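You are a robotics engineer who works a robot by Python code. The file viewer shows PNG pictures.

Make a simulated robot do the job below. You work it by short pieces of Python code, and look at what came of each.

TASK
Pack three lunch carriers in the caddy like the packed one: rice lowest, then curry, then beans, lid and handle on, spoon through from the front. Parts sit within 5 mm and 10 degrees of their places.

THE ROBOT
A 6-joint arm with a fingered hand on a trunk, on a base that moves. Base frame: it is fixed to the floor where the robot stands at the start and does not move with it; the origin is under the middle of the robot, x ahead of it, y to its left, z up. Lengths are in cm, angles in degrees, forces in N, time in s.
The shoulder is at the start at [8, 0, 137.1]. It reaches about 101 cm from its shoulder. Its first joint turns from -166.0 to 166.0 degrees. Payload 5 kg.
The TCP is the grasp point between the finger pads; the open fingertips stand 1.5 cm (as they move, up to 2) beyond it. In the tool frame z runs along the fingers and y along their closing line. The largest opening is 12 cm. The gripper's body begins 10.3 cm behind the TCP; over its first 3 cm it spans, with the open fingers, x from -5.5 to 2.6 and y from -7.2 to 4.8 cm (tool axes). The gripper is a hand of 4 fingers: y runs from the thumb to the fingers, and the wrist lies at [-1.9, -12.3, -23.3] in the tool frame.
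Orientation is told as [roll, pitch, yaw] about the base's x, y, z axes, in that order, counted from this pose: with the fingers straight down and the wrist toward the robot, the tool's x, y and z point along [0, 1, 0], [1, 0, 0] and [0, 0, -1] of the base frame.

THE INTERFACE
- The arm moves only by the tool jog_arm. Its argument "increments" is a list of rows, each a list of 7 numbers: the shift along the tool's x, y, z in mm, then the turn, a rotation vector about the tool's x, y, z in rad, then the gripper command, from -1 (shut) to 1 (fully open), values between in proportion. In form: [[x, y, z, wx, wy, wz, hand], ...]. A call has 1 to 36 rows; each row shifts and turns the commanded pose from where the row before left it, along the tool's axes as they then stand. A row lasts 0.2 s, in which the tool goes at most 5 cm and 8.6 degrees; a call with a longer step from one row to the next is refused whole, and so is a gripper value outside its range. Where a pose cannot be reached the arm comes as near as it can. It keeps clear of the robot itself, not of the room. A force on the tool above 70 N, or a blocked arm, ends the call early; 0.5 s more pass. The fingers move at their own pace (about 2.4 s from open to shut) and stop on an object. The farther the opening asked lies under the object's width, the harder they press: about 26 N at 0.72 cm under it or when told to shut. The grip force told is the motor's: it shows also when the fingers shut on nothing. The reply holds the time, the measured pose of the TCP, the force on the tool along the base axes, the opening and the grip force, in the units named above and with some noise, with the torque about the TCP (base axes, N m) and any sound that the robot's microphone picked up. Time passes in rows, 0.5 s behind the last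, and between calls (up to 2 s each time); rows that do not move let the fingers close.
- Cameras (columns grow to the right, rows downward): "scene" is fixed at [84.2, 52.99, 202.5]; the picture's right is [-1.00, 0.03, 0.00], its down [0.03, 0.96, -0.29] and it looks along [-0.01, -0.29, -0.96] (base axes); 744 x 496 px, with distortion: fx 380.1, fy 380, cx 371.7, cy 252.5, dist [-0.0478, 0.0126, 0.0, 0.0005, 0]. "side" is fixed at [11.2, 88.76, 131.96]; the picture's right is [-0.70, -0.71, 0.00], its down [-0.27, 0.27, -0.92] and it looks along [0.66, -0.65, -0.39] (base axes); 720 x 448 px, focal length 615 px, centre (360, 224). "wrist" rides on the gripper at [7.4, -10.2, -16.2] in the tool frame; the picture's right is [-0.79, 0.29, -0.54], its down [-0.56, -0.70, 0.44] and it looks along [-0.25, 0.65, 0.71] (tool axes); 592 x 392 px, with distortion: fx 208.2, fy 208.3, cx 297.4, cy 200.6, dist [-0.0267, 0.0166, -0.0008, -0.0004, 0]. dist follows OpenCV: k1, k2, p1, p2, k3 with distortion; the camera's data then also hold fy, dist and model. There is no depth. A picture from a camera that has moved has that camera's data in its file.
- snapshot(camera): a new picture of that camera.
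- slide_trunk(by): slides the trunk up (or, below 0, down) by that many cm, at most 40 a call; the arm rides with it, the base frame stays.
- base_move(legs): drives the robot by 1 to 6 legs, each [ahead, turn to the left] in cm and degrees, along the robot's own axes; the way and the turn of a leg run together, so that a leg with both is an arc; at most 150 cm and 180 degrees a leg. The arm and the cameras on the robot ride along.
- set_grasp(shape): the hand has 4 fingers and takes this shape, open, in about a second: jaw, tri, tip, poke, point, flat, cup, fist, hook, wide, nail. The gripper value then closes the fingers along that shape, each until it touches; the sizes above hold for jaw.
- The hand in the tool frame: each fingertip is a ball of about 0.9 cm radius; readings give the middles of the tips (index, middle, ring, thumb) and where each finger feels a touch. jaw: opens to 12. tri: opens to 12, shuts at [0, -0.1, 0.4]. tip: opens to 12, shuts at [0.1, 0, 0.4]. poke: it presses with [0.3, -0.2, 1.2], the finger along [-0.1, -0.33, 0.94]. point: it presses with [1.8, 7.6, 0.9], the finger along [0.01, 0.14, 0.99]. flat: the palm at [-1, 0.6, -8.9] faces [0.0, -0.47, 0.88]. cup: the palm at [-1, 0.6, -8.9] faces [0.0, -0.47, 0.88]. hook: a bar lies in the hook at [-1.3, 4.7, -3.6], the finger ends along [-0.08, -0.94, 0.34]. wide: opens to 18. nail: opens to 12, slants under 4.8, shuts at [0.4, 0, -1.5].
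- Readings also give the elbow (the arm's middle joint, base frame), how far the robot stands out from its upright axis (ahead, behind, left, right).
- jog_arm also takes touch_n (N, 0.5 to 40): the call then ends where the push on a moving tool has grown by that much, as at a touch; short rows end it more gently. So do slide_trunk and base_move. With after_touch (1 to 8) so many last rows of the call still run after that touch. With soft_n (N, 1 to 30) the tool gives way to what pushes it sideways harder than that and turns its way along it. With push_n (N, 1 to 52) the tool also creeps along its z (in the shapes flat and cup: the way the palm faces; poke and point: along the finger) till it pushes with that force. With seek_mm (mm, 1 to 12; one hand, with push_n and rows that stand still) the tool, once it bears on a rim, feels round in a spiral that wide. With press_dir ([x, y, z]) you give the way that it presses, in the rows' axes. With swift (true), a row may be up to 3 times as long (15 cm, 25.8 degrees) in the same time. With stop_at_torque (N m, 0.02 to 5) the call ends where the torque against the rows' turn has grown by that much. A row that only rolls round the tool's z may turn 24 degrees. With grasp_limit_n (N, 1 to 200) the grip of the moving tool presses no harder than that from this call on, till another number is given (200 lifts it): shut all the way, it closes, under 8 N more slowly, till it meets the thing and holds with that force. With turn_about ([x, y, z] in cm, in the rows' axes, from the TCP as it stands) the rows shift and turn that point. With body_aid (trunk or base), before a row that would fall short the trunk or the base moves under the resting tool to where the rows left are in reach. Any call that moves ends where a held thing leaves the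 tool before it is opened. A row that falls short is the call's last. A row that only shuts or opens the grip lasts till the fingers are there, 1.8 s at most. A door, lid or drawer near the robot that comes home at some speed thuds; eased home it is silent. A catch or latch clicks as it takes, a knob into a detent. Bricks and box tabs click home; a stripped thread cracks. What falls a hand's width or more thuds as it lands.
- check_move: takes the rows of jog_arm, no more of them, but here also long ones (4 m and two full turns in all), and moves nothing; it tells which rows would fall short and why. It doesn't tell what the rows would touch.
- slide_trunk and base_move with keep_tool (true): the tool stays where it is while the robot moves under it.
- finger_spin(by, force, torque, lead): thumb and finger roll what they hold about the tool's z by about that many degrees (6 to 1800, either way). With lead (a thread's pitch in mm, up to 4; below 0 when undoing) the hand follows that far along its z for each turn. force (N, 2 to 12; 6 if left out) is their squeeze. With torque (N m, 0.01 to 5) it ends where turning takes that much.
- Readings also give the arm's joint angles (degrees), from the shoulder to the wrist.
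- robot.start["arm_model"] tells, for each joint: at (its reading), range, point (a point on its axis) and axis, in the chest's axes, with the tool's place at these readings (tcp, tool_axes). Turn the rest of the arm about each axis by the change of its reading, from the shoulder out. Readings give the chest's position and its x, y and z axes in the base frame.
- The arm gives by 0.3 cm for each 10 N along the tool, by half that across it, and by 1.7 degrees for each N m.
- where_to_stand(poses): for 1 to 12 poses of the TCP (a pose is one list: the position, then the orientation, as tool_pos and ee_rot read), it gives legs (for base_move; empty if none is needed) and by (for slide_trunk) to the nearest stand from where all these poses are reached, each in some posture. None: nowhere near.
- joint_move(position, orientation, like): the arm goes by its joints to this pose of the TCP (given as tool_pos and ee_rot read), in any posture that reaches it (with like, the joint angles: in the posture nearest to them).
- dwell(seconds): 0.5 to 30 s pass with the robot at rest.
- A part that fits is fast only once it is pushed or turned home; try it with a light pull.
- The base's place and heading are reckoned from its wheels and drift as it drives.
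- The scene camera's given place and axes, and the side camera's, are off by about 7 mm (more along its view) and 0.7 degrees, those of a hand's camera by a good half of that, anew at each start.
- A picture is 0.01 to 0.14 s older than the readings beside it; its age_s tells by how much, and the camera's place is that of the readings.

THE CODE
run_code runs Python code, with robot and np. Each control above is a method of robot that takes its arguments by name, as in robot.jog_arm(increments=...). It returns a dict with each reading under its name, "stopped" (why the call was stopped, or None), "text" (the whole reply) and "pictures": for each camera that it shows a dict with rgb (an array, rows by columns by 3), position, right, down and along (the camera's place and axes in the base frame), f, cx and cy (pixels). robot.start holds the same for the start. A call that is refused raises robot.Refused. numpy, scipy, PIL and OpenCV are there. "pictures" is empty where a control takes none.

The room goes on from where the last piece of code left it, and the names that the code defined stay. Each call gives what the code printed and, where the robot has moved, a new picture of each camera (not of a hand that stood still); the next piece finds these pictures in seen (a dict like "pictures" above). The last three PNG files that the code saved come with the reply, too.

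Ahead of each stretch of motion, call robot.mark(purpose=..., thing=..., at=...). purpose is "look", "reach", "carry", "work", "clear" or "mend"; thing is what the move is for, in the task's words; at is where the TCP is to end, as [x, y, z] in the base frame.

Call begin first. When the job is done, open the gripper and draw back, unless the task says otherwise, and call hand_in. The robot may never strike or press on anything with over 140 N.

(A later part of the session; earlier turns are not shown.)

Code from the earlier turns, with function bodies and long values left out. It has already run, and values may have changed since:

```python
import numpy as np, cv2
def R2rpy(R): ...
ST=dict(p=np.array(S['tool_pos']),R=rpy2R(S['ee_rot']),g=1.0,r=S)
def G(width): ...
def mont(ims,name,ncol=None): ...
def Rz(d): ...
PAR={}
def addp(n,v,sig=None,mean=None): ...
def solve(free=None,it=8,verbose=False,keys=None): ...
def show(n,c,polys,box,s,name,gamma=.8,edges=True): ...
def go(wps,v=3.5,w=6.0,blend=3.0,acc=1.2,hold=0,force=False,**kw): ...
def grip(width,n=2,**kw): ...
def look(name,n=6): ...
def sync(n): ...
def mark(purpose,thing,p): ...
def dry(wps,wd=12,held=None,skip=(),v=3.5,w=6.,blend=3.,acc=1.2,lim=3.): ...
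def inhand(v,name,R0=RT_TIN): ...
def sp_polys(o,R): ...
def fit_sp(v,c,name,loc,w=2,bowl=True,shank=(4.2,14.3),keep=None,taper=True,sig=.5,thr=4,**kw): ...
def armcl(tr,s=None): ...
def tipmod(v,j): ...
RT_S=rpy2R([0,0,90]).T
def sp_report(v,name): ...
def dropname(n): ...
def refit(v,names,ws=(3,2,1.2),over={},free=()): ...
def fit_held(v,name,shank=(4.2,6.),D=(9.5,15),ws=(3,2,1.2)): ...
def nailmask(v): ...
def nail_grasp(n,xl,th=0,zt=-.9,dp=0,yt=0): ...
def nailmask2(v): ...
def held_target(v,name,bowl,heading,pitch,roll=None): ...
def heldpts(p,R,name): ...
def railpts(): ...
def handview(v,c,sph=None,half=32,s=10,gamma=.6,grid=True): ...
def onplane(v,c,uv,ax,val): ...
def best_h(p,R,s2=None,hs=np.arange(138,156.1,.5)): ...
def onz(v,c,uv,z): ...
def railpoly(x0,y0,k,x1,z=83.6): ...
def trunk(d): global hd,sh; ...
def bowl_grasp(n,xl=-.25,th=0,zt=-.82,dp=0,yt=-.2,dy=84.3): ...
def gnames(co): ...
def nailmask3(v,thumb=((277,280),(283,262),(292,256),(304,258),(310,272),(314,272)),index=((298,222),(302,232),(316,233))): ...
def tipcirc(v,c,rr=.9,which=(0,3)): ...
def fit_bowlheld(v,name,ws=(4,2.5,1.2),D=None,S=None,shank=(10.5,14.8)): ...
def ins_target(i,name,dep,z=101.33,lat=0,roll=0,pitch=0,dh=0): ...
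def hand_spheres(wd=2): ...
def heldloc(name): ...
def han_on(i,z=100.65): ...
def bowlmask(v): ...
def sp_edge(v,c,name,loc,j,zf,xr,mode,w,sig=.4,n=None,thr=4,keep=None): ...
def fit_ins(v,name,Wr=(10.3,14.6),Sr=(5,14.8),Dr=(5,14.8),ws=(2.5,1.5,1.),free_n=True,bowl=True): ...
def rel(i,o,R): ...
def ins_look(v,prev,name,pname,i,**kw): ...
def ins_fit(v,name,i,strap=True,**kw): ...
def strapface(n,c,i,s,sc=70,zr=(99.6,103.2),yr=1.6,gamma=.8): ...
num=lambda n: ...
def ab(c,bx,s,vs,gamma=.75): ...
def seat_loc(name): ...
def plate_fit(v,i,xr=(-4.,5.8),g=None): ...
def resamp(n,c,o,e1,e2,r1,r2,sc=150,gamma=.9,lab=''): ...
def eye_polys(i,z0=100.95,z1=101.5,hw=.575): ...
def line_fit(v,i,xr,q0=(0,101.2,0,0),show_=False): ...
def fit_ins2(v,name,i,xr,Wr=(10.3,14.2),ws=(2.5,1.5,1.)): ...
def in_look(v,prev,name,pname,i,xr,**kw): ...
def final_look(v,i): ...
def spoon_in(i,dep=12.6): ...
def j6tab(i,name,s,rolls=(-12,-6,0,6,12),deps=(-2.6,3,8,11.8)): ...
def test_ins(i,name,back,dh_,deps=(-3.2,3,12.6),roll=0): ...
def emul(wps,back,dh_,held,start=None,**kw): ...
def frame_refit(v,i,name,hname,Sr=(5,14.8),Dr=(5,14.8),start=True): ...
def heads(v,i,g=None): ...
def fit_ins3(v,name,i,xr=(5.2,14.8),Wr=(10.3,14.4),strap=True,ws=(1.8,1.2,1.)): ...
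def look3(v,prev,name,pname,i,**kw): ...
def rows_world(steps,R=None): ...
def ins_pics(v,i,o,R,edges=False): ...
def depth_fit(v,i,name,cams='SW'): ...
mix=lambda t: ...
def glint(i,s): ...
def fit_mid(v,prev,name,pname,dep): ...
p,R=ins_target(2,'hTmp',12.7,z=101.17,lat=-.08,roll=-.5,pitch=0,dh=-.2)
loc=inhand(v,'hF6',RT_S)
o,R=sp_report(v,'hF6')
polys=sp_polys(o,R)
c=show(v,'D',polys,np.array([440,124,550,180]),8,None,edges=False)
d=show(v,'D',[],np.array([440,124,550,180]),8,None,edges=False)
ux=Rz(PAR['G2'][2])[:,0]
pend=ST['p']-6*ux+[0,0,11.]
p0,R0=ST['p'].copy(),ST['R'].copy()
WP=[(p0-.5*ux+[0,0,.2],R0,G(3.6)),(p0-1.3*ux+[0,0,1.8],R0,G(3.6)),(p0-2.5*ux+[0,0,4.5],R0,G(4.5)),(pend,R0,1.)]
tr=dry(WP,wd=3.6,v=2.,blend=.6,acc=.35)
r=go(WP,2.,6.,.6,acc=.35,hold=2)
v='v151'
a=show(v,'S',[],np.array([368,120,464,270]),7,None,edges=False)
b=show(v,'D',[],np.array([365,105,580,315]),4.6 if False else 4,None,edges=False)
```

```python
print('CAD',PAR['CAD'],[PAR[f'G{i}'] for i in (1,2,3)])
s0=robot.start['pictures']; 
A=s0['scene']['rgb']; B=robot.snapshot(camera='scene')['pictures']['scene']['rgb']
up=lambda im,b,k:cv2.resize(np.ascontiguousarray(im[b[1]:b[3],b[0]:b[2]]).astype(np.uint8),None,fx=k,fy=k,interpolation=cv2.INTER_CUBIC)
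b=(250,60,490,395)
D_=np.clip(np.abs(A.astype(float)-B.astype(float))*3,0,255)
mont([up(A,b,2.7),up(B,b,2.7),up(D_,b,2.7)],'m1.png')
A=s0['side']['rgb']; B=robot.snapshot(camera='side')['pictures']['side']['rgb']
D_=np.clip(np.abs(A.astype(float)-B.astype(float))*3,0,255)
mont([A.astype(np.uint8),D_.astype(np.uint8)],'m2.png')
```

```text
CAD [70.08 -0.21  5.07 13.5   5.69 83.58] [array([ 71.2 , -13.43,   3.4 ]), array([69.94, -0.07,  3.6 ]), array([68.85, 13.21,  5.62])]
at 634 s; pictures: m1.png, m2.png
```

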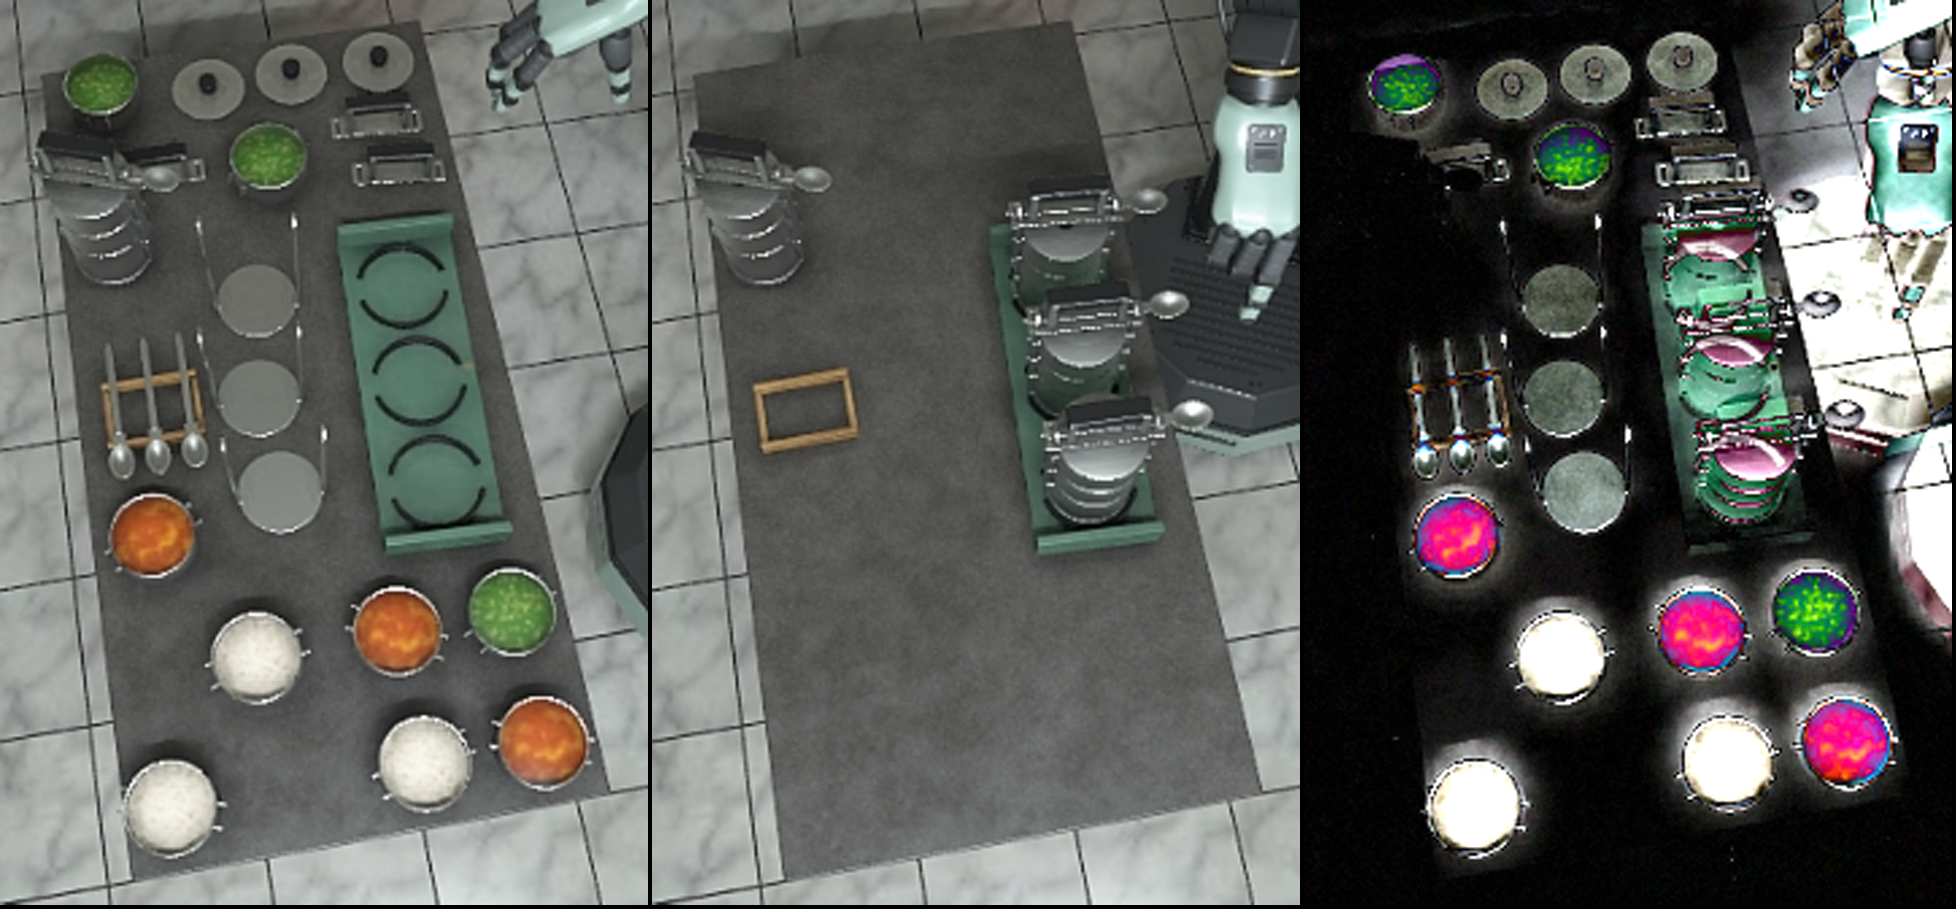

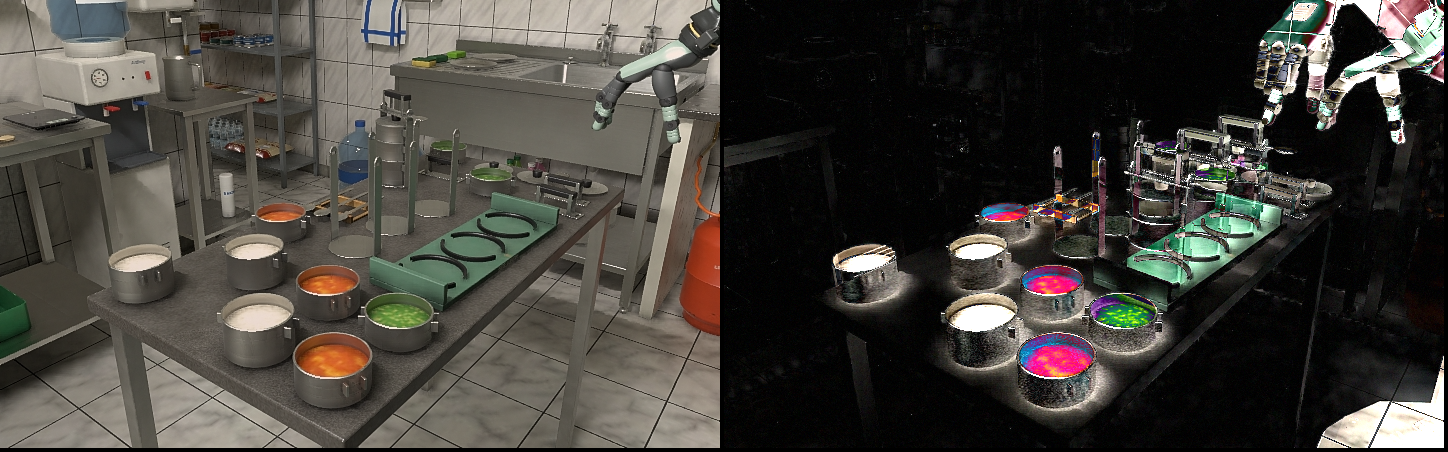

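Request:
hand_in()

```text
Handed in.
```

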